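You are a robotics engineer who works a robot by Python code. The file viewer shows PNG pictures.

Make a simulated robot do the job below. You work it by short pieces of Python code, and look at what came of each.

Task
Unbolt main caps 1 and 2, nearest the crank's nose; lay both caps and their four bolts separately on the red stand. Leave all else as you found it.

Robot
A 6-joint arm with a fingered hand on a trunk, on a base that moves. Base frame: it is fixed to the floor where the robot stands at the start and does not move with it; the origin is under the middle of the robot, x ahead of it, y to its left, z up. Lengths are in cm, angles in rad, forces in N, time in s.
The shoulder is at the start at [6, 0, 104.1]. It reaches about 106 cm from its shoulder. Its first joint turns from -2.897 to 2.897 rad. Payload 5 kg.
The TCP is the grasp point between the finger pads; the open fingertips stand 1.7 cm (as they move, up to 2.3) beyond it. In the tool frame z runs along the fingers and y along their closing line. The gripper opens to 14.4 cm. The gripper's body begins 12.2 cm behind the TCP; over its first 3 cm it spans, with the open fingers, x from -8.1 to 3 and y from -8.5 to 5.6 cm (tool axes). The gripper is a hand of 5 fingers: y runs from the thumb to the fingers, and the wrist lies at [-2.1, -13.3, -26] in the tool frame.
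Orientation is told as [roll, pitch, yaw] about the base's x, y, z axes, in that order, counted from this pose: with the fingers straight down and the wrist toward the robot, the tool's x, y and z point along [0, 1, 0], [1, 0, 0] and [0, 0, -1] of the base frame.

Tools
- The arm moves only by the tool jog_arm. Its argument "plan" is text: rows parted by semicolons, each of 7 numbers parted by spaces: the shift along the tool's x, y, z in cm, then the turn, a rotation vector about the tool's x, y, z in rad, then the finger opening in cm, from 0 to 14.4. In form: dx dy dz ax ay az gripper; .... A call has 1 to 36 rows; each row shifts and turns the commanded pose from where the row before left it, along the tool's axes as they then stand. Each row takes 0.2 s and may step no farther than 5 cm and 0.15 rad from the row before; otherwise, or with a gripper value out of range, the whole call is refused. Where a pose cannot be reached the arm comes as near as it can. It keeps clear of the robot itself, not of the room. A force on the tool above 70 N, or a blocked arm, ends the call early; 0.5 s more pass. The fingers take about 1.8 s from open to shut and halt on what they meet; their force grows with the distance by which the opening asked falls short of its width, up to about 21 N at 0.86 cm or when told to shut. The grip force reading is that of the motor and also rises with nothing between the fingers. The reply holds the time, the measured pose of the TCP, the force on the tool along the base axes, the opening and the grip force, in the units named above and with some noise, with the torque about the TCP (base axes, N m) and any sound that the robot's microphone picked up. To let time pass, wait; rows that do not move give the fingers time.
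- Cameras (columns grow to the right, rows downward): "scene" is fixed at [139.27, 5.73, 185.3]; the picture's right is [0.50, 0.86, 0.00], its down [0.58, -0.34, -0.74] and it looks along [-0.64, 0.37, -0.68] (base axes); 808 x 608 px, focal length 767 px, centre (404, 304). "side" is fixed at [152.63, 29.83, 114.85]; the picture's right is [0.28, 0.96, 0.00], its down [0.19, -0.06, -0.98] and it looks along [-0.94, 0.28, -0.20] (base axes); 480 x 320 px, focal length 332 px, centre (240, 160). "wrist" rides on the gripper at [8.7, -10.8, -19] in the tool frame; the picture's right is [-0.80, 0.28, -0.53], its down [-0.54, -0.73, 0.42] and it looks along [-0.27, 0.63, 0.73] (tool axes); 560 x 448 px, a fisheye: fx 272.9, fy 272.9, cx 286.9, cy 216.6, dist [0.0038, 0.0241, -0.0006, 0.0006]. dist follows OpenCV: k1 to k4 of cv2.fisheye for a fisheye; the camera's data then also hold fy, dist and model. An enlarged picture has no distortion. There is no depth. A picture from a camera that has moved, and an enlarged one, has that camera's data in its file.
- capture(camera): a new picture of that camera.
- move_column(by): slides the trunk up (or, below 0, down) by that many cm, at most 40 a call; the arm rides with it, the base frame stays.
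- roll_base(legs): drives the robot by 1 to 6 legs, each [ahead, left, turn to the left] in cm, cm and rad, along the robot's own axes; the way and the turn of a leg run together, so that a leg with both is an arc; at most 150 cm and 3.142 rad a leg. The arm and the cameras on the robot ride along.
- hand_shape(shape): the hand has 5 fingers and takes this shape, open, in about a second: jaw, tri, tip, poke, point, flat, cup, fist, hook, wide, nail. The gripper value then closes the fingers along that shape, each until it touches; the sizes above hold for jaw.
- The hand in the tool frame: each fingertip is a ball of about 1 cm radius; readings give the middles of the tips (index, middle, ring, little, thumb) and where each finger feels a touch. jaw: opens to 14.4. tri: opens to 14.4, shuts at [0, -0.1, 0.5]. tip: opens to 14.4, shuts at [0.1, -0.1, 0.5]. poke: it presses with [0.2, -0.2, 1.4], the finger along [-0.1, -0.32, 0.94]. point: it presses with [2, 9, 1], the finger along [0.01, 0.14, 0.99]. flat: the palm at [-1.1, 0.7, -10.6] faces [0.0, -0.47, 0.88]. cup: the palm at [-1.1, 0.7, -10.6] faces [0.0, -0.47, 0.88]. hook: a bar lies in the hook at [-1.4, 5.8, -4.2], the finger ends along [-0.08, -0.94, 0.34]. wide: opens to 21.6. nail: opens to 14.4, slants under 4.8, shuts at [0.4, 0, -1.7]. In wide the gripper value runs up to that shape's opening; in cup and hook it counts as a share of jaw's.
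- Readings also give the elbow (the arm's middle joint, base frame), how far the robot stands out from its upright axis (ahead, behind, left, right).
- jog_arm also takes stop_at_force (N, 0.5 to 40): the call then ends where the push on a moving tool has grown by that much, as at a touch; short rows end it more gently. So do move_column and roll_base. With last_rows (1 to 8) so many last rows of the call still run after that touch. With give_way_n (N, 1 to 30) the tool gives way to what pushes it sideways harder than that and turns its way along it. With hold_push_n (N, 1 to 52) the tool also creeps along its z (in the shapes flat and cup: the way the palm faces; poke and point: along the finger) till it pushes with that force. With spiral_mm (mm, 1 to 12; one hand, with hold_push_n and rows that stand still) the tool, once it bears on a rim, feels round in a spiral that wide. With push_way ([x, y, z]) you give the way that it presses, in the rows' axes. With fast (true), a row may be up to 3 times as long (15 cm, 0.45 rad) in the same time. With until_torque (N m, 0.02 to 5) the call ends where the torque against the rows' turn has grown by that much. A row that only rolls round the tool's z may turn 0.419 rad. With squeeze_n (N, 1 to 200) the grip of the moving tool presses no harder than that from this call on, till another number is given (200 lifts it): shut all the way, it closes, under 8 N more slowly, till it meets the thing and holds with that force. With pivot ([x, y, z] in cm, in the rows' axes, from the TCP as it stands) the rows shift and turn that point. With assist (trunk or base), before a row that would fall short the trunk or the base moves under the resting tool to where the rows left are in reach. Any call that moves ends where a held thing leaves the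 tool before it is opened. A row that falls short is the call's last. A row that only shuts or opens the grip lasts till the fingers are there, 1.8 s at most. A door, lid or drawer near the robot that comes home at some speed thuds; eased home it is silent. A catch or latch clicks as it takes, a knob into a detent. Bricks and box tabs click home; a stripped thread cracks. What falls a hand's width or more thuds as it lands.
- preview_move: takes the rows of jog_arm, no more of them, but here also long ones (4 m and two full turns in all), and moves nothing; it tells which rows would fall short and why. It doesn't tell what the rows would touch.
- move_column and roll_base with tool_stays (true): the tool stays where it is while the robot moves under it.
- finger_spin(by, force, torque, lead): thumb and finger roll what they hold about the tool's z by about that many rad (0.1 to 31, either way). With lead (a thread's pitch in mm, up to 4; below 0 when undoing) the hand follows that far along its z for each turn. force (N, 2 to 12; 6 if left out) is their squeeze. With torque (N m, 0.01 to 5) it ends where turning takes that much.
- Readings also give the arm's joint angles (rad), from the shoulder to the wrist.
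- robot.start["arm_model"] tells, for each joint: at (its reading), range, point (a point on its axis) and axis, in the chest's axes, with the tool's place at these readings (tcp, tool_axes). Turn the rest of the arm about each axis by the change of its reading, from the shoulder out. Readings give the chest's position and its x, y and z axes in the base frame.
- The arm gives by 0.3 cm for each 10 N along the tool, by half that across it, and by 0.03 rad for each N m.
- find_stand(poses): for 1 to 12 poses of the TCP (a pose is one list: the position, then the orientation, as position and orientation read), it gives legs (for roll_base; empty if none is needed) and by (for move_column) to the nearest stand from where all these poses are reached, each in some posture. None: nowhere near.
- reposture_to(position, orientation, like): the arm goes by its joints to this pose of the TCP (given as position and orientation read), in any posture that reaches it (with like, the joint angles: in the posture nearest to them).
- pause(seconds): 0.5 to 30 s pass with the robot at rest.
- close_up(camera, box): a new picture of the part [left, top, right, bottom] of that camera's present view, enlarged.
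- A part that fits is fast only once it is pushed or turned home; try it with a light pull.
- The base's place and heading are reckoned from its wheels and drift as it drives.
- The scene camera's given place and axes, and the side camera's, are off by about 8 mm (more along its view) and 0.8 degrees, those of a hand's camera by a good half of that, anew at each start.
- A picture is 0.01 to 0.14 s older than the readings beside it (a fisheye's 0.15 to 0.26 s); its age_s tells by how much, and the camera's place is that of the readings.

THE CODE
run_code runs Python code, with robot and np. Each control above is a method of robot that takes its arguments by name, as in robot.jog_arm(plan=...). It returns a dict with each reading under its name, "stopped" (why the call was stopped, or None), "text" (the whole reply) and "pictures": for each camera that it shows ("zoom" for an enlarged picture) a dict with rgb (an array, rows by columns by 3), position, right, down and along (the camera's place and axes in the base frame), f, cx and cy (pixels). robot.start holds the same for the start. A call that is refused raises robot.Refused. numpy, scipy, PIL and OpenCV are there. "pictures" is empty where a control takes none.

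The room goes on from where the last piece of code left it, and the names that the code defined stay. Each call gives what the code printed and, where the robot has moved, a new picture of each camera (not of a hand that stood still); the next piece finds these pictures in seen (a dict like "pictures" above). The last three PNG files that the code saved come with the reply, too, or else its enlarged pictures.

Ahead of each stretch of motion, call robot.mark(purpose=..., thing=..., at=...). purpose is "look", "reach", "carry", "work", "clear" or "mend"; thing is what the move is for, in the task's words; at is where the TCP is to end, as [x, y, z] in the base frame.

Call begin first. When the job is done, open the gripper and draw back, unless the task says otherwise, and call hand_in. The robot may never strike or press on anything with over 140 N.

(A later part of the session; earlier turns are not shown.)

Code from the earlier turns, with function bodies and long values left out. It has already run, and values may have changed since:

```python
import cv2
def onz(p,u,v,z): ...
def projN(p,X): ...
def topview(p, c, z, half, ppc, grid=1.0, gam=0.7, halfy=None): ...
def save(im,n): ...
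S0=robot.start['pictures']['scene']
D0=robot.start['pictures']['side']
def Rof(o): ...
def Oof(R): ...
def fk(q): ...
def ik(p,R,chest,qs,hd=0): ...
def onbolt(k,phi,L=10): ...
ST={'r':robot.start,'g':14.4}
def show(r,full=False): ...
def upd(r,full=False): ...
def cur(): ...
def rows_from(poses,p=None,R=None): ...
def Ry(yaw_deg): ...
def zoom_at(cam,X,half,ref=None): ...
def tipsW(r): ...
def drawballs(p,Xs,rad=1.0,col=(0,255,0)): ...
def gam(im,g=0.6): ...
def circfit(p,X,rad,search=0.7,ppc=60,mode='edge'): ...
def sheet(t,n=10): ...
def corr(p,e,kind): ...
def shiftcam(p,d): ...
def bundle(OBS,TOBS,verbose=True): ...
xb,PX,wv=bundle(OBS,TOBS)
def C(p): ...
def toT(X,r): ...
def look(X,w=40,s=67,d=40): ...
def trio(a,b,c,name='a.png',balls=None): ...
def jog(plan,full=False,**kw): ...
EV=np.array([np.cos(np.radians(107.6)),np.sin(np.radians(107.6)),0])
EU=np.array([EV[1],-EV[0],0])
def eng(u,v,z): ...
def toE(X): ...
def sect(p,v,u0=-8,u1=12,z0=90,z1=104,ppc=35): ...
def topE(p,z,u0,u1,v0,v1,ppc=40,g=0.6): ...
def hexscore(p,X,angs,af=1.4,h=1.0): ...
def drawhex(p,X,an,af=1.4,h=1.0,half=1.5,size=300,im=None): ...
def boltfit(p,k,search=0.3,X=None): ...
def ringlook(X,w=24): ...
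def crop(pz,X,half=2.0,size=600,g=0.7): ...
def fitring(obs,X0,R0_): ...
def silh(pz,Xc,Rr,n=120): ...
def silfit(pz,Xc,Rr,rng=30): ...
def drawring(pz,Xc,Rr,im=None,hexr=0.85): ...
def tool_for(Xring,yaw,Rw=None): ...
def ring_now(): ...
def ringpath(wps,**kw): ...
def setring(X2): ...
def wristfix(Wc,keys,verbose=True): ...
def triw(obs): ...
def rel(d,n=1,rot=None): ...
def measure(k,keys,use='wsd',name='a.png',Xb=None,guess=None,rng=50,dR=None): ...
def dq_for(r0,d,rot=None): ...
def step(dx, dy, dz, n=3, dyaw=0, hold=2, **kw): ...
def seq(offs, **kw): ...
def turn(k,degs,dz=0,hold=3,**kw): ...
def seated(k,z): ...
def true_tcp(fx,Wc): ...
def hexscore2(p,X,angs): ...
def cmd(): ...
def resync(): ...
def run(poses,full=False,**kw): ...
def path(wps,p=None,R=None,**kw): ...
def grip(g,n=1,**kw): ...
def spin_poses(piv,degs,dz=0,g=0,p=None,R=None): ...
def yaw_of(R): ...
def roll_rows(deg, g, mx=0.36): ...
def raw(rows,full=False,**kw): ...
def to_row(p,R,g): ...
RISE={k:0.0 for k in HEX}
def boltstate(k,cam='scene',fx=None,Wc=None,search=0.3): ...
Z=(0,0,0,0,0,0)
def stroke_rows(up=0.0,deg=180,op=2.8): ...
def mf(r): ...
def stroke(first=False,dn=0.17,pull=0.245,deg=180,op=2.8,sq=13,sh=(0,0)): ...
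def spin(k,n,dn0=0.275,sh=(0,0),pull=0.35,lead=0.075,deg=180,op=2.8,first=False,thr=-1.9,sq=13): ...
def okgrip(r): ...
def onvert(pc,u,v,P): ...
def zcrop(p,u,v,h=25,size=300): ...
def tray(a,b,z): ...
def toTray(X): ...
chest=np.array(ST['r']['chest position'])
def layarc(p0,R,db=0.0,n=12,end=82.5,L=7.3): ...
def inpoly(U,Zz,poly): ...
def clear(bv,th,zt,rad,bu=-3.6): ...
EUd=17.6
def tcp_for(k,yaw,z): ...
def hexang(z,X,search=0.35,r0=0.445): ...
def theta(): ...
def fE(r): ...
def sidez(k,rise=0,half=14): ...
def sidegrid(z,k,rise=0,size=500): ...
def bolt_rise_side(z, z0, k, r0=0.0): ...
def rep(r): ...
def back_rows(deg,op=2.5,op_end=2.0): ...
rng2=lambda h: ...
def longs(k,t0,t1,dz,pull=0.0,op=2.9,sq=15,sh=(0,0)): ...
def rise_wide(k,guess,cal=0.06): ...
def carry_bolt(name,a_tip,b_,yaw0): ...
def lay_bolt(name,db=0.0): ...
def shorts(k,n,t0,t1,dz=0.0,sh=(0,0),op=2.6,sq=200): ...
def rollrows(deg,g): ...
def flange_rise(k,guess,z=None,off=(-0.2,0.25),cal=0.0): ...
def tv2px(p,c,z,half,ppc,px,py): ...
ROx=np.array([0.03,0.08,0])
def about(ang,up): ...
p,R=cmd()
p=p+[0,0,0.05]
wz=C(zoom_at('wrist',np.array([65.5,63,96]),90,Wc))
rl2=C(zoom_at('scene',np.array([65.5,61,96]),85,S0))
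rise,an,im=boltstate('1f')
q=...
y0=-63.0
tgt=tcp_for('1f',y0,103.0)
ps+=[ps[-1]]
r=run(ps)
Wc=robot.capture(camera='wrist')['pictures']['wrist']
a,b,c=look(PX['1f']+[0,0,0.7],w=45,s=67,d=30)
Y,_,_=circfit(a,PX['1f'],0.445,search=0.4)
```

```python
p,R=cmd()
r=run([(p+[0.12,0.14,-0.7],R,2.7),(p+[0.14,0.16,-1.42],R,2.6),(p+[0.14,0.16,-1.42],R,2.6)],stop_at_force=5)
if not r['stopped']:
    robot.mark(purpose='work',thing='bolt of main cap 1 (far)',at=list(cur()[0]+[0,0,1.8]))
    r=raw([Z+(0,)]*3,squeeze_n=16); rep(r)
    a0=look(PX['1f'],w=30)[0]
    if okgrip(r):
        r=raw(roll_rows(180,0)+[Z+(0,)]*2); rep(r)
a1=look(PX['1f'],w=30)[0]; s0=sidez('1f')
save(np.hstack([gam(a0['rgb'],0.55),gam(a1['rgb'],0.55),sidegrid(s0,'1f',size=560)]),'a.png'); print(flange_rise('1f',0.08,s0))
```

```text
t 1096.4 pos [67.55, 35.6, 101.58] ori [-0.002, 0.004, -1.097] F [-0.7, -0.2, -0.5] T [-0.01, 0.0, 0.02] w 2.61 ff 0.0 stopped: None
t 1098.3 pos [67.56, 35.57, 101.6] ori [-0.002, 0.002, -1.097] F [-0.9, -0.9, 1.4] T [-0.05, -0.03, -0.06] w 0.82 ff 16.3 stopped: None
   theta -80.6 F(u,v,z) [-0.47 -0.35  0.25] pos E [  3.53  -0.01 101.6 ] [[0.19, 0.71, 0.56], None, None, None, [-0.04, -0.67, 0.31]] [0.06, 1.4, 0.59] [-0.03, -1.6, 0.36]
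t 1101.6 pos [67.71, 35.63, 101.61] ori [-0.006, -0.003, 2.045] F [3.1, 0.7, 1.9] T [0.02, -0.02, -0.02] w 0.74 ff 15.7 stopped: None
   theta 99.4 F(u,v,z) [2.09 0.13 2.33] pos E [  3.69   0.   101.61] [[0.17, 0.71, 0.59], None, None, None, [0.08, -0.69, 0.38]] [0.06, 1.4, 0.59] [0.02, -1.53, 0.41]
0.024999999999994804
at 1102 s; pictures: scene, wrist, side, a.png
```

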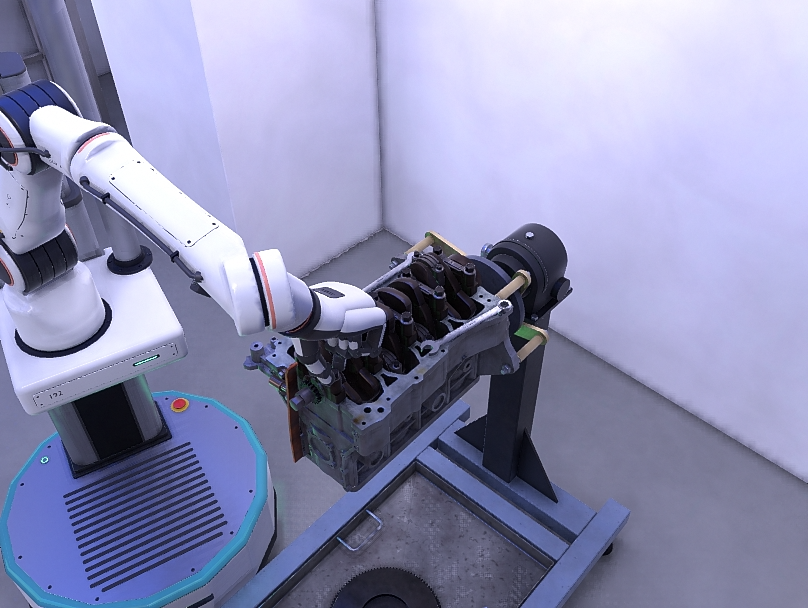

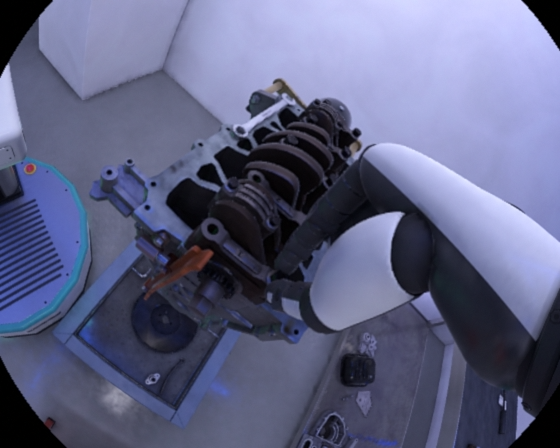

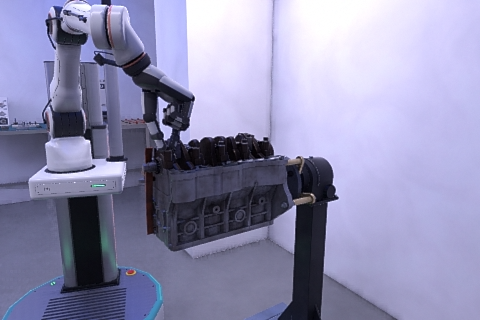

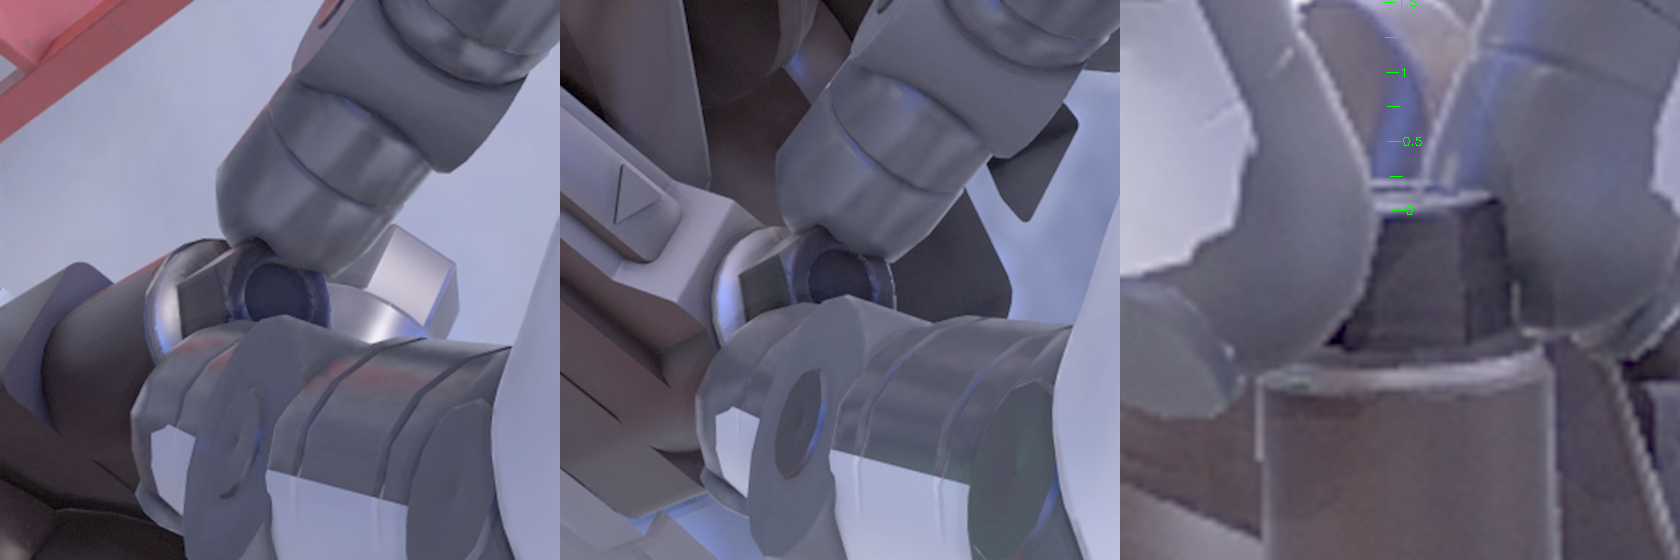

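```python
RZ=0.025; CAL1=0.055; N1=1
T0=theta()-180; T1_=theta()
def golong(n,stop):
    global RZ,N1
    for i in range(n):
        dz=PX['1f'][2]+RZ+CAL1+0.075+0.36-cmd()[0][2]
        r=longs('1f',T0,T1_,float(np.clip(dz,0.02,0.12)),op=2.8,sq=14); N1+=1
        new=flange_rise('1f',RZ+0.07); dr=new-RZ; RZ=new; print('   n %d rise %.3f (+%.3f), by count %.3f'%(N1,RZ+CAL1,dr,0.005+N1*0.075))
        if r['stopped'] or np.linalg.norm(mf(r))>9 or not 0.03<dr<0.12 or not okgrip(r) or N1>=stop: break
    return r
r=golong(11,23)
s5=sidez('1f',RZ); save(np.hstack([sidegrid(s5,'1f',RZ),cv2.resize(gam(look(PX['1f']+[0,0,RZ],w=30)[0]['rgb'],0.55),(500,500))]),'a.png')
```

```text
t 1111.0 pos [67.76, 35.59, 101.65] ori [-0.009, -0.005, 2.041] F [4.5, -0.7, 0.9] T [-0.02, -0.01, 0.02] w 0.99 ff 13.9 stopped: None
   theta 99.4 F(u,v,z) [ 3.17 -2.99  1.29] pos E [  3.73  -0.05 101.65] [[0.17, 0.73, 0.53], None, None, None, [-0.06, -0.76, 0.45]] [0.23, 1.5, 0.47] [0.02, -1.53, 0.41]
   n 2 rise 0.165 (+0.085), by count 0.155
t 1120.1 pos [67.7, 35.6, 101.72] ori [-0.001, -0.006, 2.046] F [1.4, 3.1, 0.7] T [0.03, 0.0, -0.01] w 0.76 ff 13.9 stopped: None
   theta 99.4 F(u,v,z) [1.69 1.35 0.22] pos E [  3.67  -0.02 101.72] [[0.11, 0.67, 0.59], None, None, None, [0.01, -0.65, 0.32]] [0.13, 1.44, 0.66] [-0.12, -1.46, 0.39]
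   n 3 rise 0.230 (+0.065), by count 0.230
t 1128.6 pos [67.68, 35.58, 101.74] ori [-0.003, -0.005, 2.046] F [4.4, 1.5, 0.7] T [0.03, -0.04, -0.01] w 0.9 ff 13.6 stopped: None
   theta 99.4 F(u,v,z) [3.21 0.22 1.2 ] pos E [  3.65  -0.04 101.74] [[0.15, 0.68, 0.67], None, None, None, [0.0, -0.67, 0.34]] [0.17, 1.43, 0.61] [0.02, -1.54, 0.43]
   n 4 rise 0.305 (+0.075), by count 0.305
t 1138.0 pos [67.54, 35.6, 101.95] ori [-0.001, -0.006, 2.046] F [3.6, 4.1, 2.0] T [0.04, -0.02, 0.05] w 0.73 ff 14.6 stopped: None
   theta 99.4 F(u,v,z) [2.81 2.76 2.45] pos E [  3.52   0.02 101.95] [[0.09, 0.55, 0.64], None, None, None, [-0.03, -0.83, 0.41]] [0.19, 1.22, 0.62] [0.0, -1.58, 0.28]
   n 5 rise 0.385 (+0.080), by count 0.380
t 1147.2 pos [67.58, 35.58, 101.96] ori [-0.009, -0.002, 2.041] F [4.6, 2.4, -1.2] T [0.04, 0.0, -0.01] w 0.85 ff 14.0 stopped: None
   theta 99.4 F(u,v,z) [4.13 1.11 0.33] pos E [  3.55  -0.01 101.96] [[0.06, 0.58, 0.65], None, None, None, [0.1, -0.75, 0.44]] [0.1, 1.38, 0.64] [0.0, -1.58, 0.28]
   n 6 rise 0.455 (+0.070), by count 0.455
t 1155.5 pos [67.67, 35.61, 102.04] ori [-0.005, -0.01, 2.043] F [4.9, 0.2, 1.7] T [0.01, -0.03, 0.01] w 1.04 ff 14.2 stopped: None
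   theta 99.4 F(u,v,z) [ 2.44 -0.77  1.72] pos E [  3.65  -0.01 102.04] [[0.17, 0.7, 0.56], None, None, None, [0.03, -0.65, 0.39]] [0.21, 1.44, 0.49] [-0.03, -1.51, 0.43]
   n 7 rise 0.535 (+0.080), by count 0.530
t 1164.3 pos [67.53, 35.7, 101.95] ori [-0.004, -0.003, 2.041] F [2.2, 3.6, 0.4] T [0.08, 0.02, 0.0] w 0.94 ff 14.3 stopped: None
   theta 99.4 F(u,v,z) [2.13 2.97 0.15] pos E [  3.54   0.12 101.95] [[0.09, 0.66, 0.53], None, None, None, [-0.09, -0.78, 0.28]] [0.08, 1.27, 0.54] [-0.09, -1.55, 0.29]
   n 8 rise 0.615 (+0.080), by count 0.605
t 1172.8 pos [67.65, 35.66, 102.12] ori [0.0, -0.003, 2.044] F [1.0, 0.8, 0.0] T [0.02, 0.04, 0.01] w 0.87 ff 14.3 stopped: None
   theta 99.4 F(u,v,z) [-0.28  0.82  1.11] pos E [  3.64   0.05 102.12] [[0.12, 0.76, 0.64], None, None, None, [0.03, -0.69, 0.45]] [0.07, 1.35, 0.57] [-0.02, -1.59, 0.33]
   n 9 rise 0.685 (+0.070), by count 0.680
t 1181.2 pos [67.63, 35.66, 102.08] ori [-0.002, -0.005, 2.042] F [1.9, 1.7, -0.3] T [0.08, 0.01, 0.03] w 0.86 ff 13.9 stopped: None
   theta 99.4 F(u,v,z) [ 1.55  1.17 -0.13] pos E [  3.62   0.05 102.08] [[0.05, 0.56, 0.65], None, None, None, [-0.01, -0.78, 0.41]] [0.1, 1.3, 0.6] [-0.02, -1.59, 0.33]
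   n 10 rise 0.760 (+0.075), by count 0.755
t 1189.1 pos [67.7, 35.69, 102.23] ori [-0.007, -0.001, 2.042] F [-0.6, -1.2, 1.9] T [-0.01, 0.05, -0.03] w 1.3 ff 13.7 stopped: None
   theta 99.4 F(u,v,z) [-1.55 -0.68  1.89] pos E [  3.7    0.06 102.23] [[0.11, 0.74, 0.54], None, None, None, [0.11, -0.72, 0.43]] [0.1, 1.43, 0.49] [-0.06, -1.48, 0.36]
   n 11 rise 0.840 (+0.080), by count 0.830
t 1197.6 pos [67.75, 35.68, 102.32] ori [-0.002, -0.004, 2.043] F [1.8, 2.3, 1.5] T [0.07, 0.0, 0.05] w 1.02 ff 13.7 stopped: None
   theta 99.4 F(u,v,z) [2.02 0.25 1.82] pos E [  3.74   0.04 102.32] [[0.05, 0.56, 0.53], None, None, None, [-0.03, -0.81, 0.41]] [0.21, 1.25, 0.6] [0.04, -1.56, 0.35]
   n 12 rise 0.925 (+0.085), by count 0.905
at 1198 s; pictures: scene, wrist, side, a.png
```

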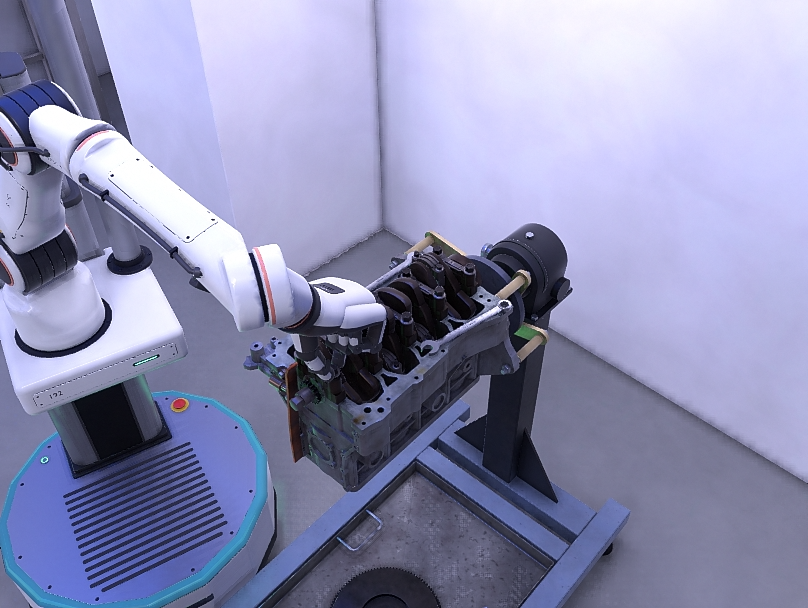

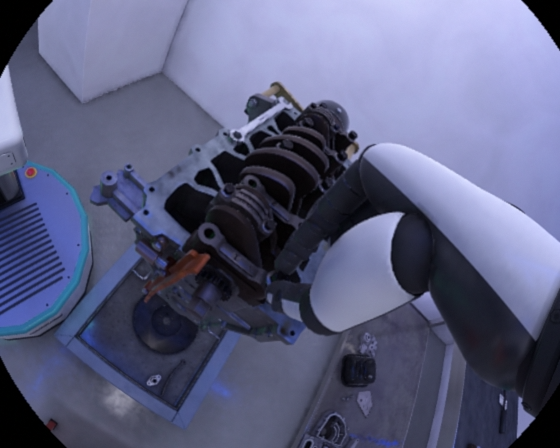

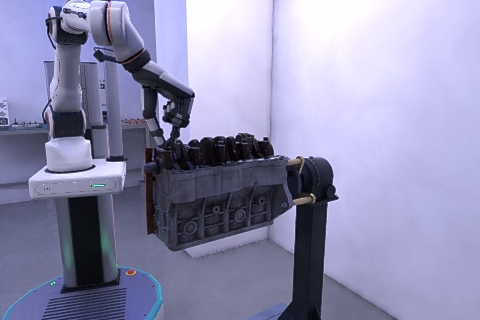

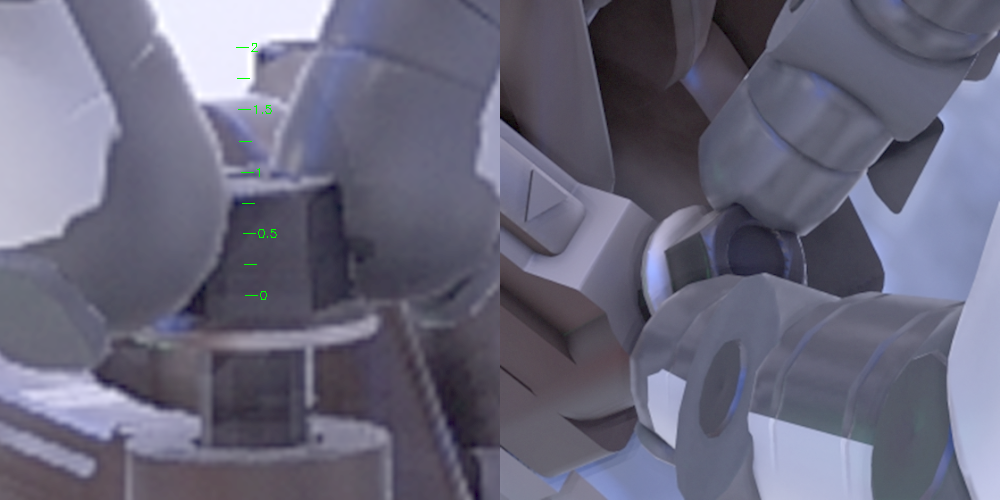

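```python
r=golong(11,23)
if N1==23 and not r['stopped']:
    r=longs('1f',T0,T1_+12,0.03,pull=0.4,op=2.8,sq=15); N1+=1; new=flange_rise('1f',RZ+0.3); print('rise',new+CAL1,new-RZ); RZ=new
s5=sidez('1f',RZ); save(np.hstack([sidegrid(s5,'1f',RZ),cv2.resize(gam(look(PX['1f']+[0,0,RZ],w=30)[0]['rgb'],0.55),(500,500))]),'a.png')
```

```text
t 1205.8 pos [67.79, 35.67, 102.43] ori [-0.002, 0.0, 2.042] F [-0.5, 2.1, 2.7] T [-0.03, 0.0, 0.05] w 1.04 ff 13.4 stopped: None
   theta 99.4 F(u,v,z) [-0.59  0.43  1.87] pos E [  3.78   0.02 102.43] [[0.12, 0.75, 0.54], None, None, None, [0.12, -0.64, 0.35]] [0.16, 1.39, 0.47] [-0.01, -1.52, 0.41]
   n 13 rise 0.995 (+0.070), by count 0.980
t 1214.3 pos [67.64, 35.64, 102.48] ori [-0.001, -0.004, 2.041] F [0.3, 2.0, 2.1] T [0.02, -0.02, 0.0] w 0.78 ff 14.0 stopped: None
   theta 99.4 F(u,v,z) [ 1.64 -0.11  1.33] pos E [  3.63   0.03 102.48] [[0.18, 0.66, 0.6], None, None, None, [-0.02, -0.63, 0.42]] [0.07, 1.44, 0.55] [-0.02, -1.61, 0.32]
   n 14 rise 1.070 (+0.075), by count 1.055
t 1222.4 pos [67.6, 35.61, 102.51] ori [-0.001, -0.003, 2.045] F [3.3, 0.5, -0.2] T [-0.02, -0.07, 0.02] w 1.2 ff 13.8 stopped: None
   theta 99.4 F(u,v,z) [ 2.35 -1.06  0.15] pos E [  3.58   0.02 102.51] [[0.14, 0.73, 0.49], None, None, None, [0.01, -0.74, 0.38]] [0.05, 1.46, 0.5] [-0.11, -1.61, 0.28]
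   n 15 rise 1.140 (+0.070), by count 1.130
t 1230.5 pos [67.65, 35.58, 102.69] ori [-0.006, -0.005, 2.042] F [1.2, -1.3, 0.2] T [0.0, -0.01, 0.0] w 0.79 ff 13.9 stopped: None
   theta 99.4 F(u,v,z) [-0.18 -1.03  0.43] pos E [  3.62  -0.03 102.69] [[0.07, 0.71, 0.54], None, None, None, [-0.02, -0.69, 0.42]] [0.12, 1.39, 0.56] [0.01, -1.52, 0.4]
   n 16 rise 1.230 (+0.090), by count 1.205
t 1238.8 pos [67.65, 35.61, 102.7] ori [-0.002, -0.001, 2.043] F [1.4, 2.2, 0.2] T [0.05, 0.01, -0.01] w 0.79 ff 13.9 stopped: None
   theta 99.4 F(u,v,z) [0.89 1.09 0.28] pos E [  3.63   0.   102.7 ] [[0.1, 0.71, 0.56], None, None, None, [0.02, -0.73, 0.35]] [0.12, 1.39, 0.56] [-0.07, -1.47, 0.43]
   n 17 rise 1.305 (+0.075), by count 1.280
t 1246.8 pos [67.59, 35.71, 102.88] ori [-0.005, -0.001, 2.042] F [0.3, 1.9, -0.7] T [0.0, -0.01, -0.01] w 0.93 ff 13.9 stopped: None
   theta 99.4 F(u,v,z) [ 0.23  1.04 -0.49] pos E [  3.6    0.11 102.88] [[0.15, 0.62, 0.63], None, None, None, [0.08, -0.8, 0.45]] [0.13, 1.31, 0.58] [-0.02, -1.59, 0.3]
   n 18 rise 1.380 (+0.075), by count 1.355
t 1255.8 pos [67.59, 35.52, 102.97] ori [-0.002, -0.003, 2.039] F [0.3, 2.0, 0.4] T [0.07, 0.0, -0.01] w 1.23 ff 14.2 stopped: None
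   theta 99.4 F(u,v,z) [1.09 1.55 0.01] pos E [  3.54  -0.07 102.97] [[0.0, 0.75, 0.5], None, None, None, [0.07, -0.7, 0.39]] [0.24, 1.34, 0.58] [0.01, -1.53, 0.31]
   n 19 rise 1.450 (+0.070), by count 1.430
t 1264.3 pos [67.67, 35.63, 103.03] ori [-0.003, -0.007, 2.041] F [3.3, -0.1, 0.0] T [0.01, -0.05, 0.0] w 0.81 ff 14.1 stopped: None
   theta 99.4 F(u,v,z) [ 0.83 -1.73  0.58] pos E [  3.65   0.01 103.03] [[0.11, 0.7, 0.48], None, None, None, [0.13, -0.75, 0.54]] [0.11, 1.34, 0.48] [0.04, -1.46, 0.39]
   n 20 rise 1.530 (+0.080), by count 1.505
t 1272.5 pos [67.65, 35.58, 103.08] ori [-0.005, -0.005, 2.042] F [2.5, 0.5, 0.9] T [-0.01, -0.02, 0.01] w 0.99 ff 14.0 stopped: None
   theta 99.4 F(u,v,z) [ 1.29 -1.82  2.53] pos E [  3.62  -0.03 103.08] [[0.04, 0.81, 0.5], None, None, None, [-0.03, -0.59, 0.35]] [0.05, 1.48, 0.57] [0.04, -1.46, 0.39]
   n 21 rise 1.605 (+0.075), by count 1.580
t 1280.8 pos [67.73, 35.6, 103.07] ori [-0.011, -0.001, 2.045] F [2.3, 1.3, 0.8] T [0.02, -0.03, 0.01] w 0.99 ff 13.9 stopped: None
   theta 99.4 F(u,v,z) [ 2.6  -0.12  1.25] pos E [  3.7   -0.03 103.07] [[0.08, 0.83, 0.66], None, None, None, [0.05, -0.57, 0.43]] [0.1, 1.52, 0.59] [0.04, -1.46, 0.39]
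   n 22 rise 1.675 (+0.070), by count 1.655
t 1288.7 pos [67.64, 35.71, 103.22] ori [-0.006, -0.01, 2.045] F [2.4, 2.2, 0.4] T [-0.01, -0.01, 0.04] w 0.94 ff 14.0 stopped: None
   theta 99.4 F(u,v,z) [2.33 0.77 0.29] pos E [  3.65   0.1  103.22] [[0.14, 0.57, 0.59], None, None, None, [-0.07, -0.86, 0.32]] [0.29, 1.32, 0.59] [0.02, -1.61, 0.21]
   n 23 rise 1.755 (+0.080), by count 1.730
t 1297.3 pos [67.64, 35.55, 103.64] ori [0.002, -0.002, 2.249] F [0.0, 0.2, 0.5] T [-0.01, 0.0, 0.01] w 0.69 ff 15.3 stopped: None
   theta 111.4 F(u,v,z) [-0.18  0.53 -0.69] pos E [  3.6   -0.05 103.64] [[0.17, 0.54, 0.64], None, None, None, [0.09, -0.8, 0.35]] [0.29, 1.32, 0.59] [0.12, -1.58, 0.37]
rise 2.2249999999999583 0.4700000000000002
at 1297 s; pictures: scene, wrist, side, a.png
```

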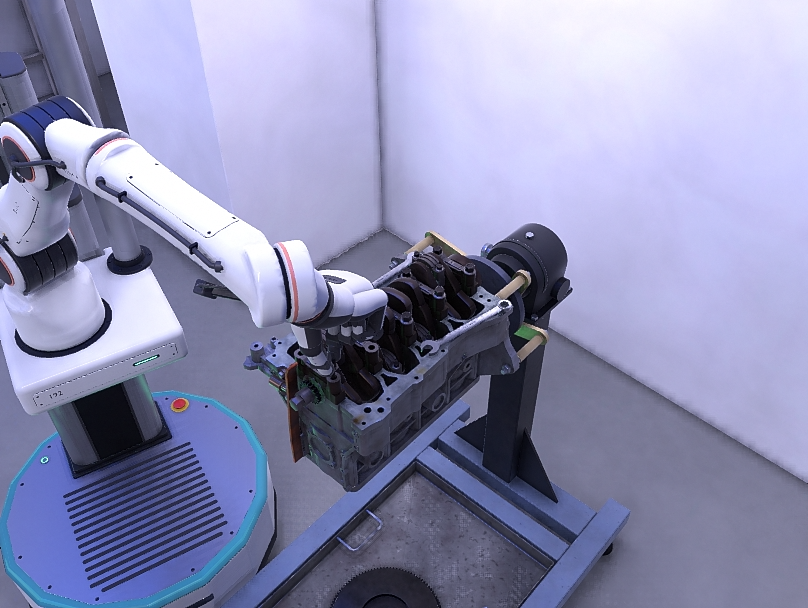

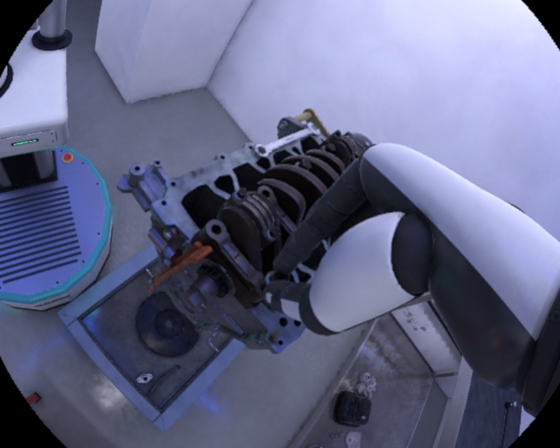

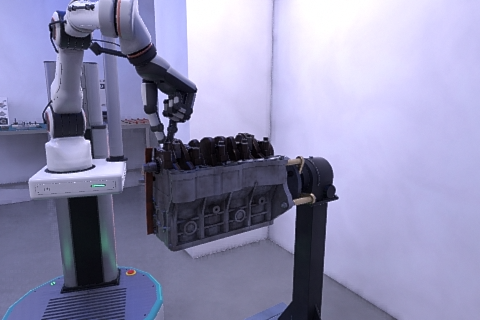

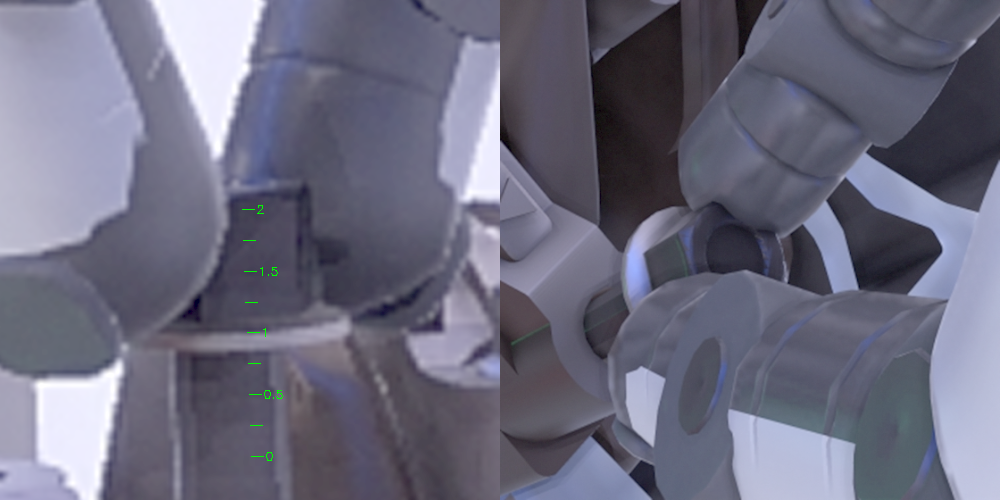

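```python
r=carry_bolt('bolt of main cap 1 (far)',14.7,10.8,EUd+theta()); print(toTray(cur()[0]))
if r['stopped'] and 'force' in r['stopped'] and okgrip(r) and 91.5<cur()[0][2]<92.4:
    r=lay_bolt('bolt of main cap 1 (far)')
```

```text
t 1299.9 pos [67.67, 35.45, 108.89] ori [0.004, -0.001, 2.248] F [0.5, 0.1, -0.5] T [0.03, -0.02, -0.01] w 0.69 ff 15.3 stopped: None
t 1306.7 pos [86.94, -24.41, 92.62] ori [0.001, -0.001, -1.234] F [0.0, 0.4, -0.8] T [-0.02, 0.02, -0.02] w 0.73 ff 14.6 stopped: None
[[0.18, 0.49, 0.54], None, None, None, [0.21, -0.9, 0.36]]
t 1308.3 pos [87.03, -24.52, 92.07] ori [0.001, -0.001, -1.234] F [0.2, 0.7, 0.7] T [0.01, 0.02, 0.02] w 0.73 ff 14.6 stopped: stopped in row 5: the force on the tool changed by as much as was asked; the commanded pose now lies on the row's line, as far along as the tool got
[[0.24, 0.49, 0.61], None, None, None, [0.22, -0.91, 0.44]]
[14.53 10.94 92.07]
t 1313.0 pos [79.65, -26.91, 86.3] ori [-0.003, 0.008, -1.234] F [0.5, 0.0, 0.6] T [0.03, -0.04, 0.03] w 0.69 ff 13.4 stopped: None
[[0.17, 0.39, 0.45], None, None, None, [0.08, -1.03, 0.43]] [0.26, 1.1, 0.69] [0.12, -1.81, 0.49]
t 1314.7 pos [79.68, -27.13, 85.8] ori [-0.003, 0.008, -1.234] F [0.3, 0.6, -0.2] T [0.02, 0.0, 0.0] w 0.54 ff 13.0 stopped: stopped in row 6: the force on the tool changed by as much as was asked; the commanded pose now lies on the row's line, as far along as the tool got
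[[0.2, 0.33, 0.66], None, None, None, [0.1, -1.02, 0.48]]
t 1317.1 pos [79.76, -26.9, 90.67] ori [-0.005, 0.008, -1.234] F [-0.1, 0.6, 0.3] T [-0.02, 0.04, -0.02] w 2.38 ff 0.1 stopped: None
at 1317 s; pictures: scene, wrist, side, a.png
```

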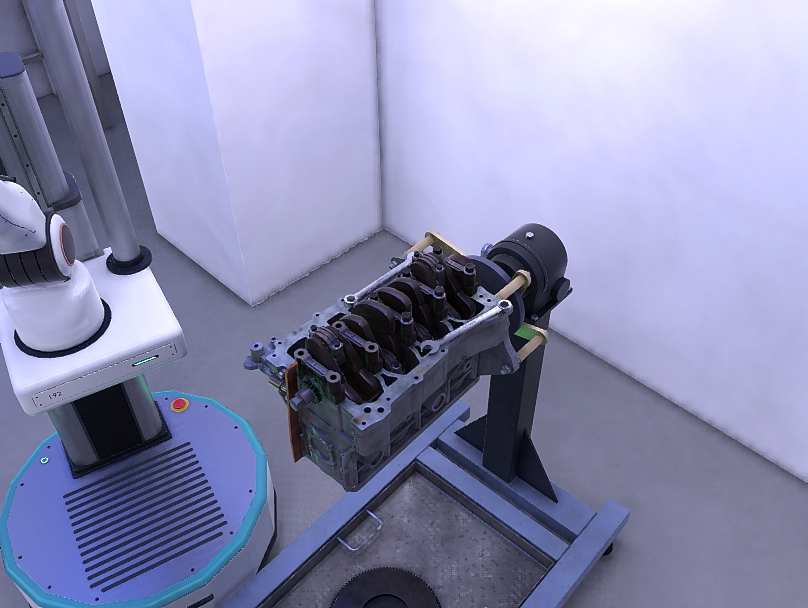

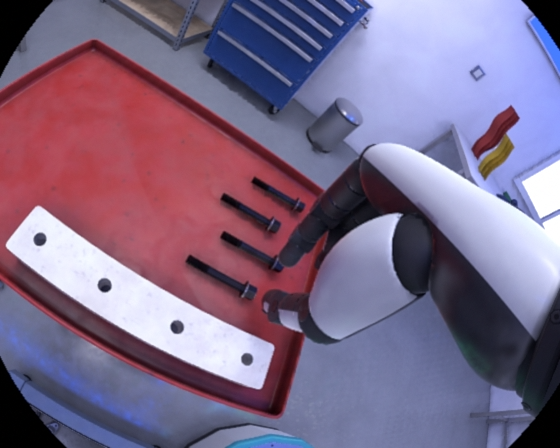

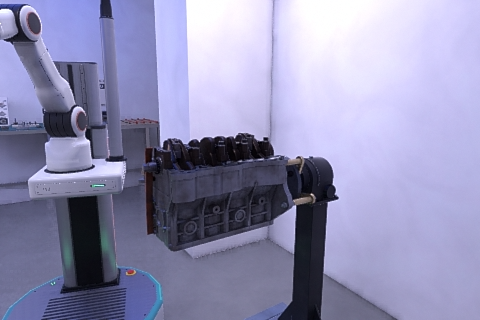

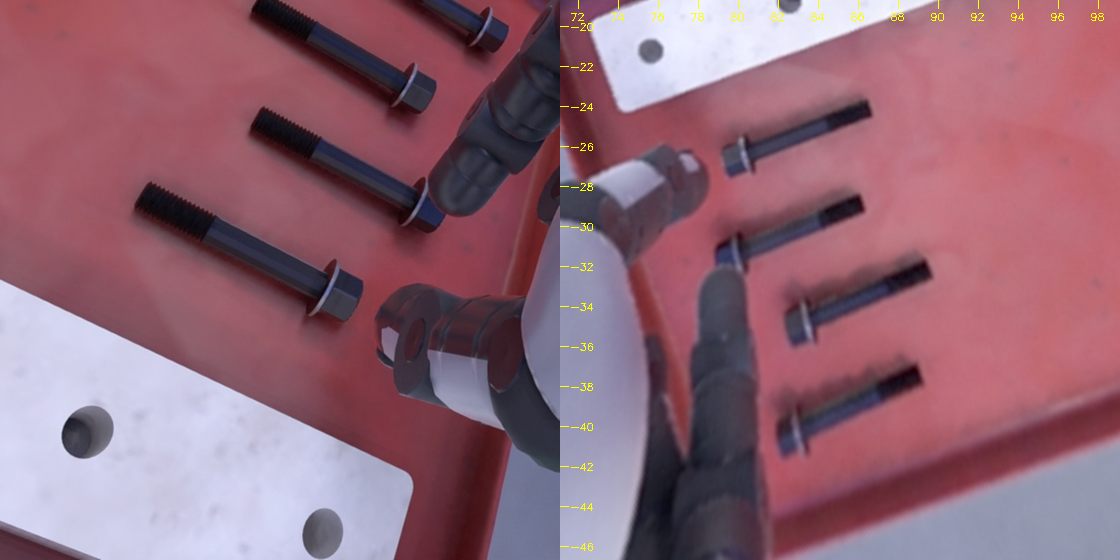

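```python
X=eng(0,4,99); cz=C(zoom_at('scene',X,67,S0)); cd=C(zoom_at('side',X,35,D0))
for k_ in ('1n','1f','2n','2f'):
    X0=np.r_[PX[k_][:2],100.02]
    for zz in (99.95,100.05,100.15):
        X0[2]=zz; Y,r_,_=circfit(cz,X0,0.55,search=0.4); print(k_,zz,np.round(toE(Y),2),r_)
save(cv2.resize(gam(cz['rgb'],0.55),None,fx=1.6,fy=1.6,interpolation=cv2.INTER_CUBIC),'a.png'); save(cv2.resize(gam(cd['rgb'],0.55),(1200,800),interpolation=cv2.INTER_CUBIC),'b.png')
q0=np.array(ST['r']['joint angles'])
for a_,b_ in ((25,17),(24.5,16.5),(19.5,17)):
    print(a_,b_,[(yw,np.round(ik(tray(a_,b_,z),Ry(yw),chest,q0)[0][3],2)) for yw in (-70.7,-60) for z in (88.3,94)])
for v in (0,8): print(ik(eng(-0.3,v,99.7),Ry(EUd),chest,[0,0.2,0,1.9,-0.5,0.5,0.5]))
```

```text
1n 99.95 [-3.59 -0.01 99.95] 0.5715000000000001
1n 100.05 [ -3.51  -0.07 100.05] 0.5715000000000001
1n 100.15 [ -3.43  -0.13 100.15] 0.5715000000000001
1f 99.95 [ 3.6  -0.12 99.95] 0.5715000000000001
1f 100.05 [  3.67  -0.17 100.05] 0.5715000000000001
1f 100.15 [  3.74  -0.23 100.15] 0.5715000000000001
2n 99.95 [-3.61  8.01 99.95] 0.5715000000000001
2n 100.05 [ -3.53   7.95 100.05] 0.5715000000000001
2n 100.15 [ -3.45   7.88 100.15] 0.5715000000000001
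2f 99.95 [ 3.58  8.02 99.95] 0.5715000000000001
2f 100.05 [  3.65   7.96 100.05] 0.5715000000000001
2f 100.15 [  3.72   7.89 100.15] 0.5715000000000001
25 17 [(-70.7, np.float64(0.24)), (-70.7, np.float64(0.03)), (-60, np.float64(0.49)), (-60, np.float64(0.36))]
24.5 16.5 [(-70.7, np.float64(0.36)), (-70.7, np.float64(0.15)), (-60, np.float64(0.56)), (-60, np.float64(0.45))]
19.5 17 [(-70.7, np.float64(0.74)), (-70.7, np.float64(0.66)), (-60, np.float64(0.84)), (-60, np.float64(0.77))]
(array([ 0.08,  0.66,  0.  ,  1.85, -0.94,  0.41,  1.41]), np.float64(1.3436329031057929e-12))
(array([-0.09,  0.76,  0.  ,  1.75, -1.09,  0.5 ,  1.62]), np.float64(1.8258896085961333e-14))
at 1317 s; pictures: a.png, b.png
```

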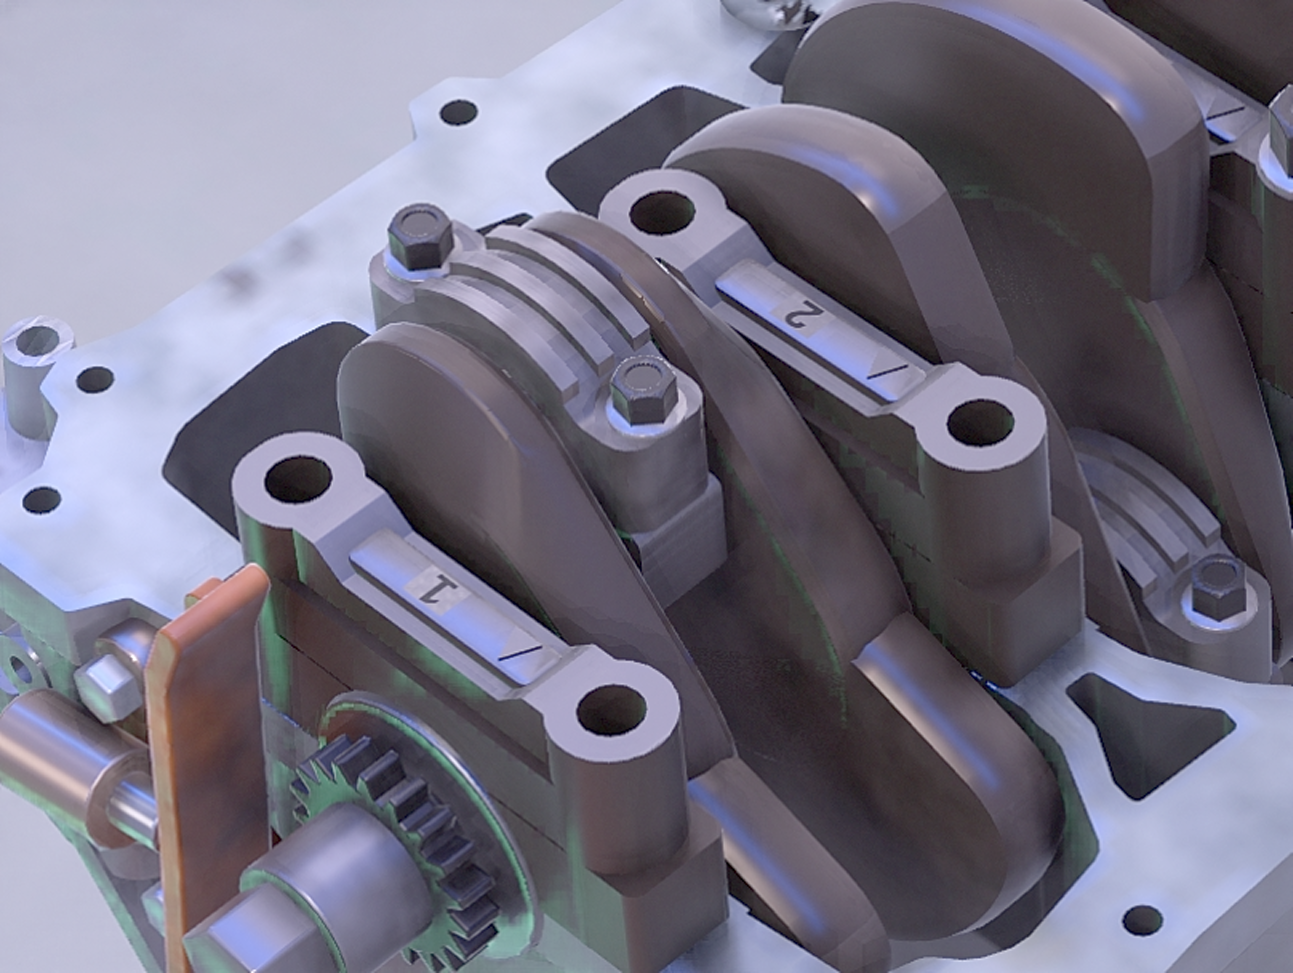

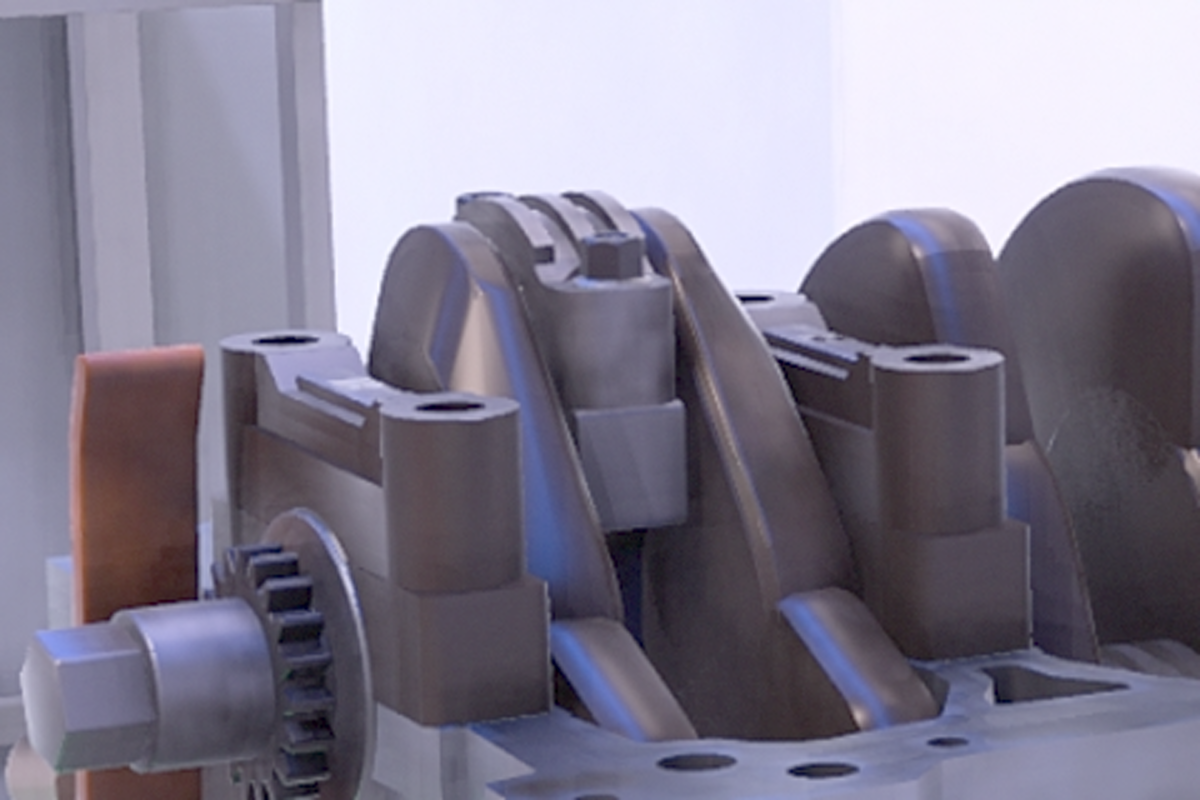

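```python
yc=16.8; Pc=eng(-0.3,-0.06,99.4)-ROx
robot.mark(purpose='reach',thing='main cap 1',at=list(Pc))
r=upd(robot.hand_shape(shape='tri')); ST['g']=14.4
ps=path([((78,-18,100),Ry(-58),13),((68,14,109),Ry(-8),11),(Pc+[0.3,-1.5,8.5],Ry(yc),10.6),(Pc+[0,0,3.6],Ry(yc),10.6)],step=4.2,astep=0.14,blend=5); ps+=[ps[-1]]
print(len(ps)); r=run(ps)
Wc=robot.capture(camera='wrist')['pictures']['wrist']
fx=wristfix(Wc,['3n','3f','4n','4f','5f']); tt=true_tcp(fx,Wc); print('true tcp E',toE(tt),'reading E',toE(cur()[0]),'cmd E',toE(cmd()[0]),r['fingertips'])
a,b,c=look(eng(-0.5,0,101),w=100,s=100,d=45); trio(a,b,c)
```

```text
t 1318.0 pos [79.73, -26.91, 90.66] ori [-0.005, 0.008, -1.234] F [0.3, 0.4, 0.7] T [0.05, -0.01, 0.02] w 13.1 ff 0.0 stopped: None
20
t 1322.4 pos [63.66, 34.35, 102.88] ori [-0.009, 0.003, 0.288] F [0.2, 0.5, -0.5] T [0.0, 0.0, 0.03] w 10.69 ff 0.3 stopped: None
wrist fix [ 0.15  0.1  -0.19] [-0.01  0.02  0.06] {'3n': 0.02, '3f': 0.02, '4n': 0.01, '4f': 0.01, '5f': 0.01}
true tcp E [ -0.38   0.06 102.69] reading E [ -0.56   0.01 102.88] cmd E [ -0.35  -0.13 103.  ] [[1.27, 6.29, 0.6], [-1.31, 6.3, 0.59], [-3.5, -1.04, -7.89], [-5.18, -1.08, -8.75], [0.03, -6.41, 0.54]]
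at 1322 s; pictures: scene, wrist, side, a.png, s_a.png
```

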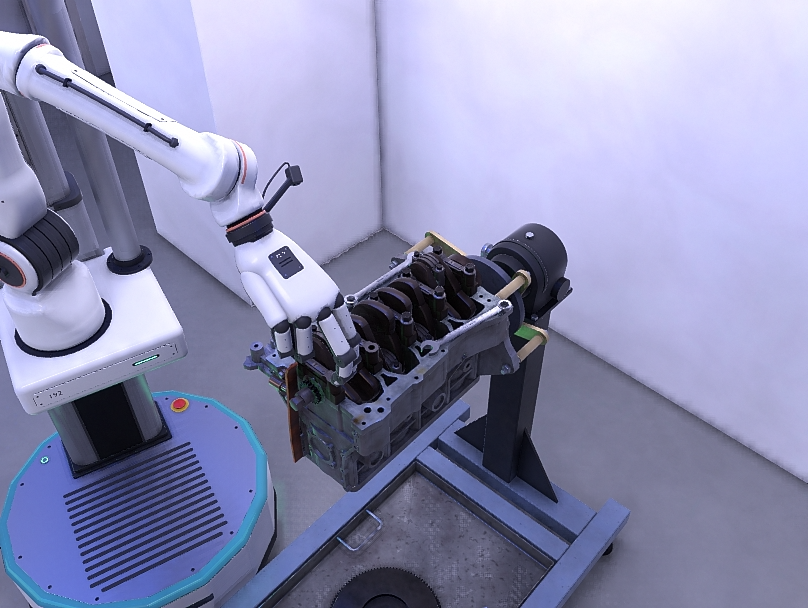

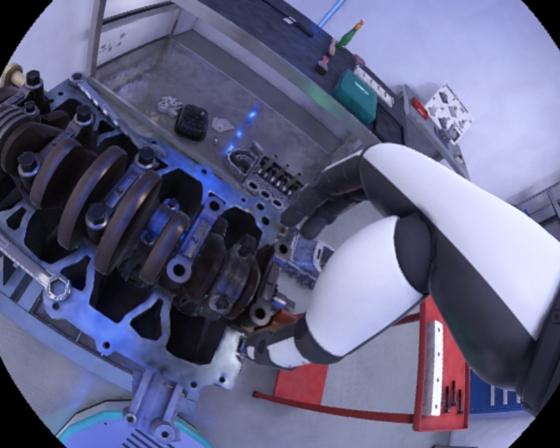

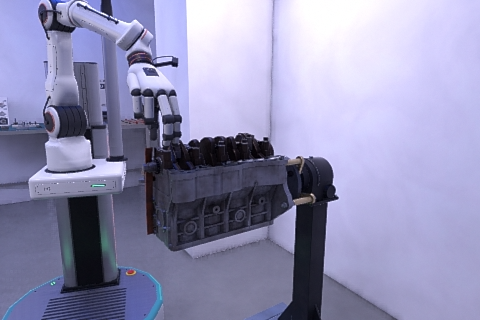

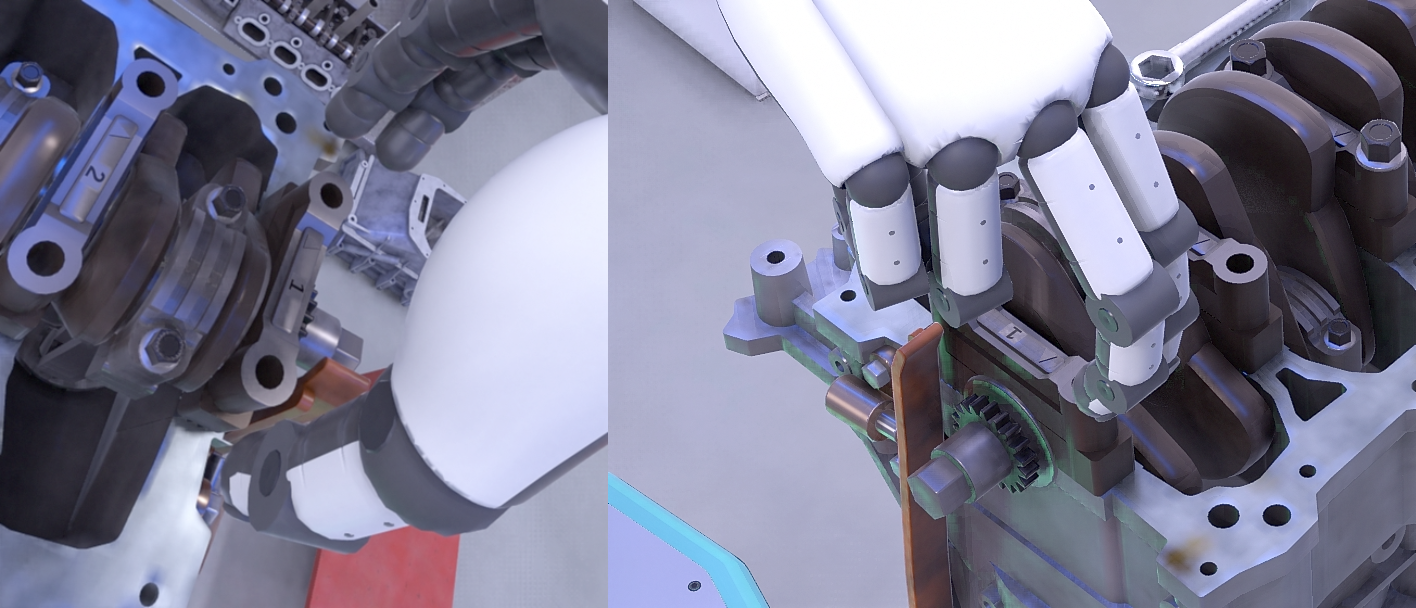

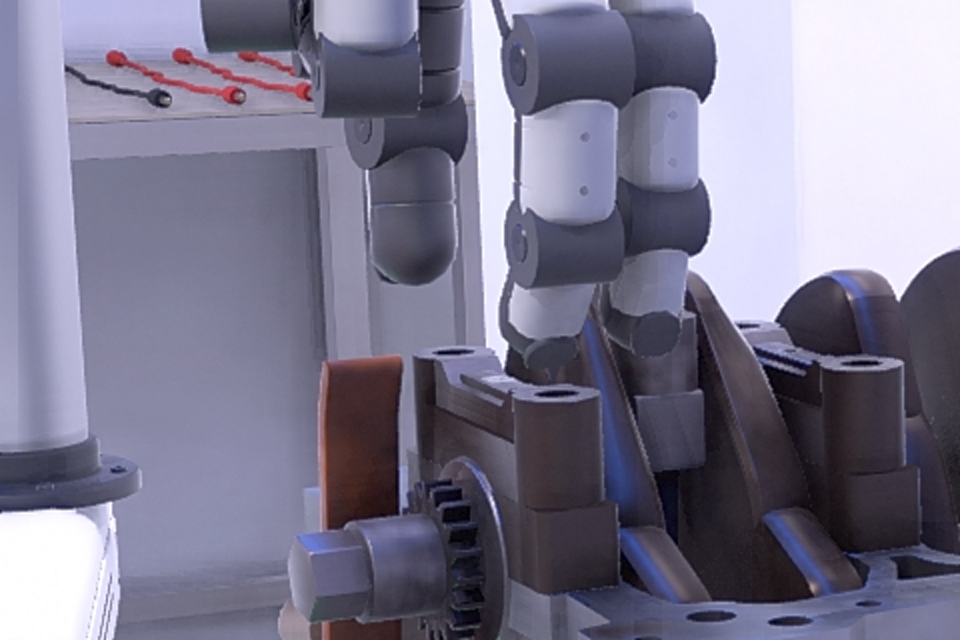

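```python
p,R=cmd(); d=0.1*EU-0.09*EV
r=run([(p+d*0.6-[0,0,1.2],R,10.6),(p+d-[0,0,2.6],R,10.4),(p+d-[0,0,3.55],R,10.2),(p+d-[0,0,3.55],R,10.2)],stop_at_force=5)
if not r['stopped']:
    r=raw([Z+(0,)]*2,squeeze_n=8); print(r['touch'],r['fingertips'])
    r=raw([Z+(0,)]*3,squeeze_n=200); print(r['touch'],r['fingertips'],'F E',fE(r),toE(cur()[0]))
a,b,c=look(eng(-0.5,0,99.5),w=100,s=100,d=45); trio(a,b,c)
```

```text
t 1324.9 pos [64.06, 34.23, 99.15] ori [-0.005, -0.001, 0.289] F [-0.3, -0.5, -0.1] T [-0.03, 0.05, -0.03] w 10.22 ff 0.0 stopped: None
t 1326.4 pos [64.05, 34.25, 99.13] ori [-0.008, -0.001, 0.289] F [-0.1, -0.2, -0.3] T [0.06, -0.06, -0.01] w 8.61 ff 8.0 stopped: None
[[0.68, 4.87, 0.62], [-0.61, 4.61, 0.51], None, None, [-0.03, -4.62, 0.49]] [[1.31, 5.41, 0.59], [-1.19, 5.15, 0.47], [-3.53, -0.96, -8.39], [-5.09, -1.12, -9.37], [-0.05, -5.49, 0.4]]
t 1327.5 pos [64.06, 34.26, 99.11] ori [-0.008, -0.002, 0.289] F [-0.3, -0.3, -0.2] T [-0.06, -0.05, -0.06] w 8.21 ff 20.6 stopped: None
[[0.79, 4.61, 0.57], [-0.8, 4.5, 0.54], None, None, [0.04, -4.63, 0.34]] [[1.34, 5.16, 0.44], [-1.32, 4.94, 0.49], [-3.59, -0.65, -9.28], [-5.31, -0.67, -9.96], [-0.04, -5.41, 0.37]] F E [ 0.37  0.05 -0.1 ] [-0.2  -0.2  99.11]
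at 1328 s; pictures: scene, wrist, side, a.png, s_a.png
```

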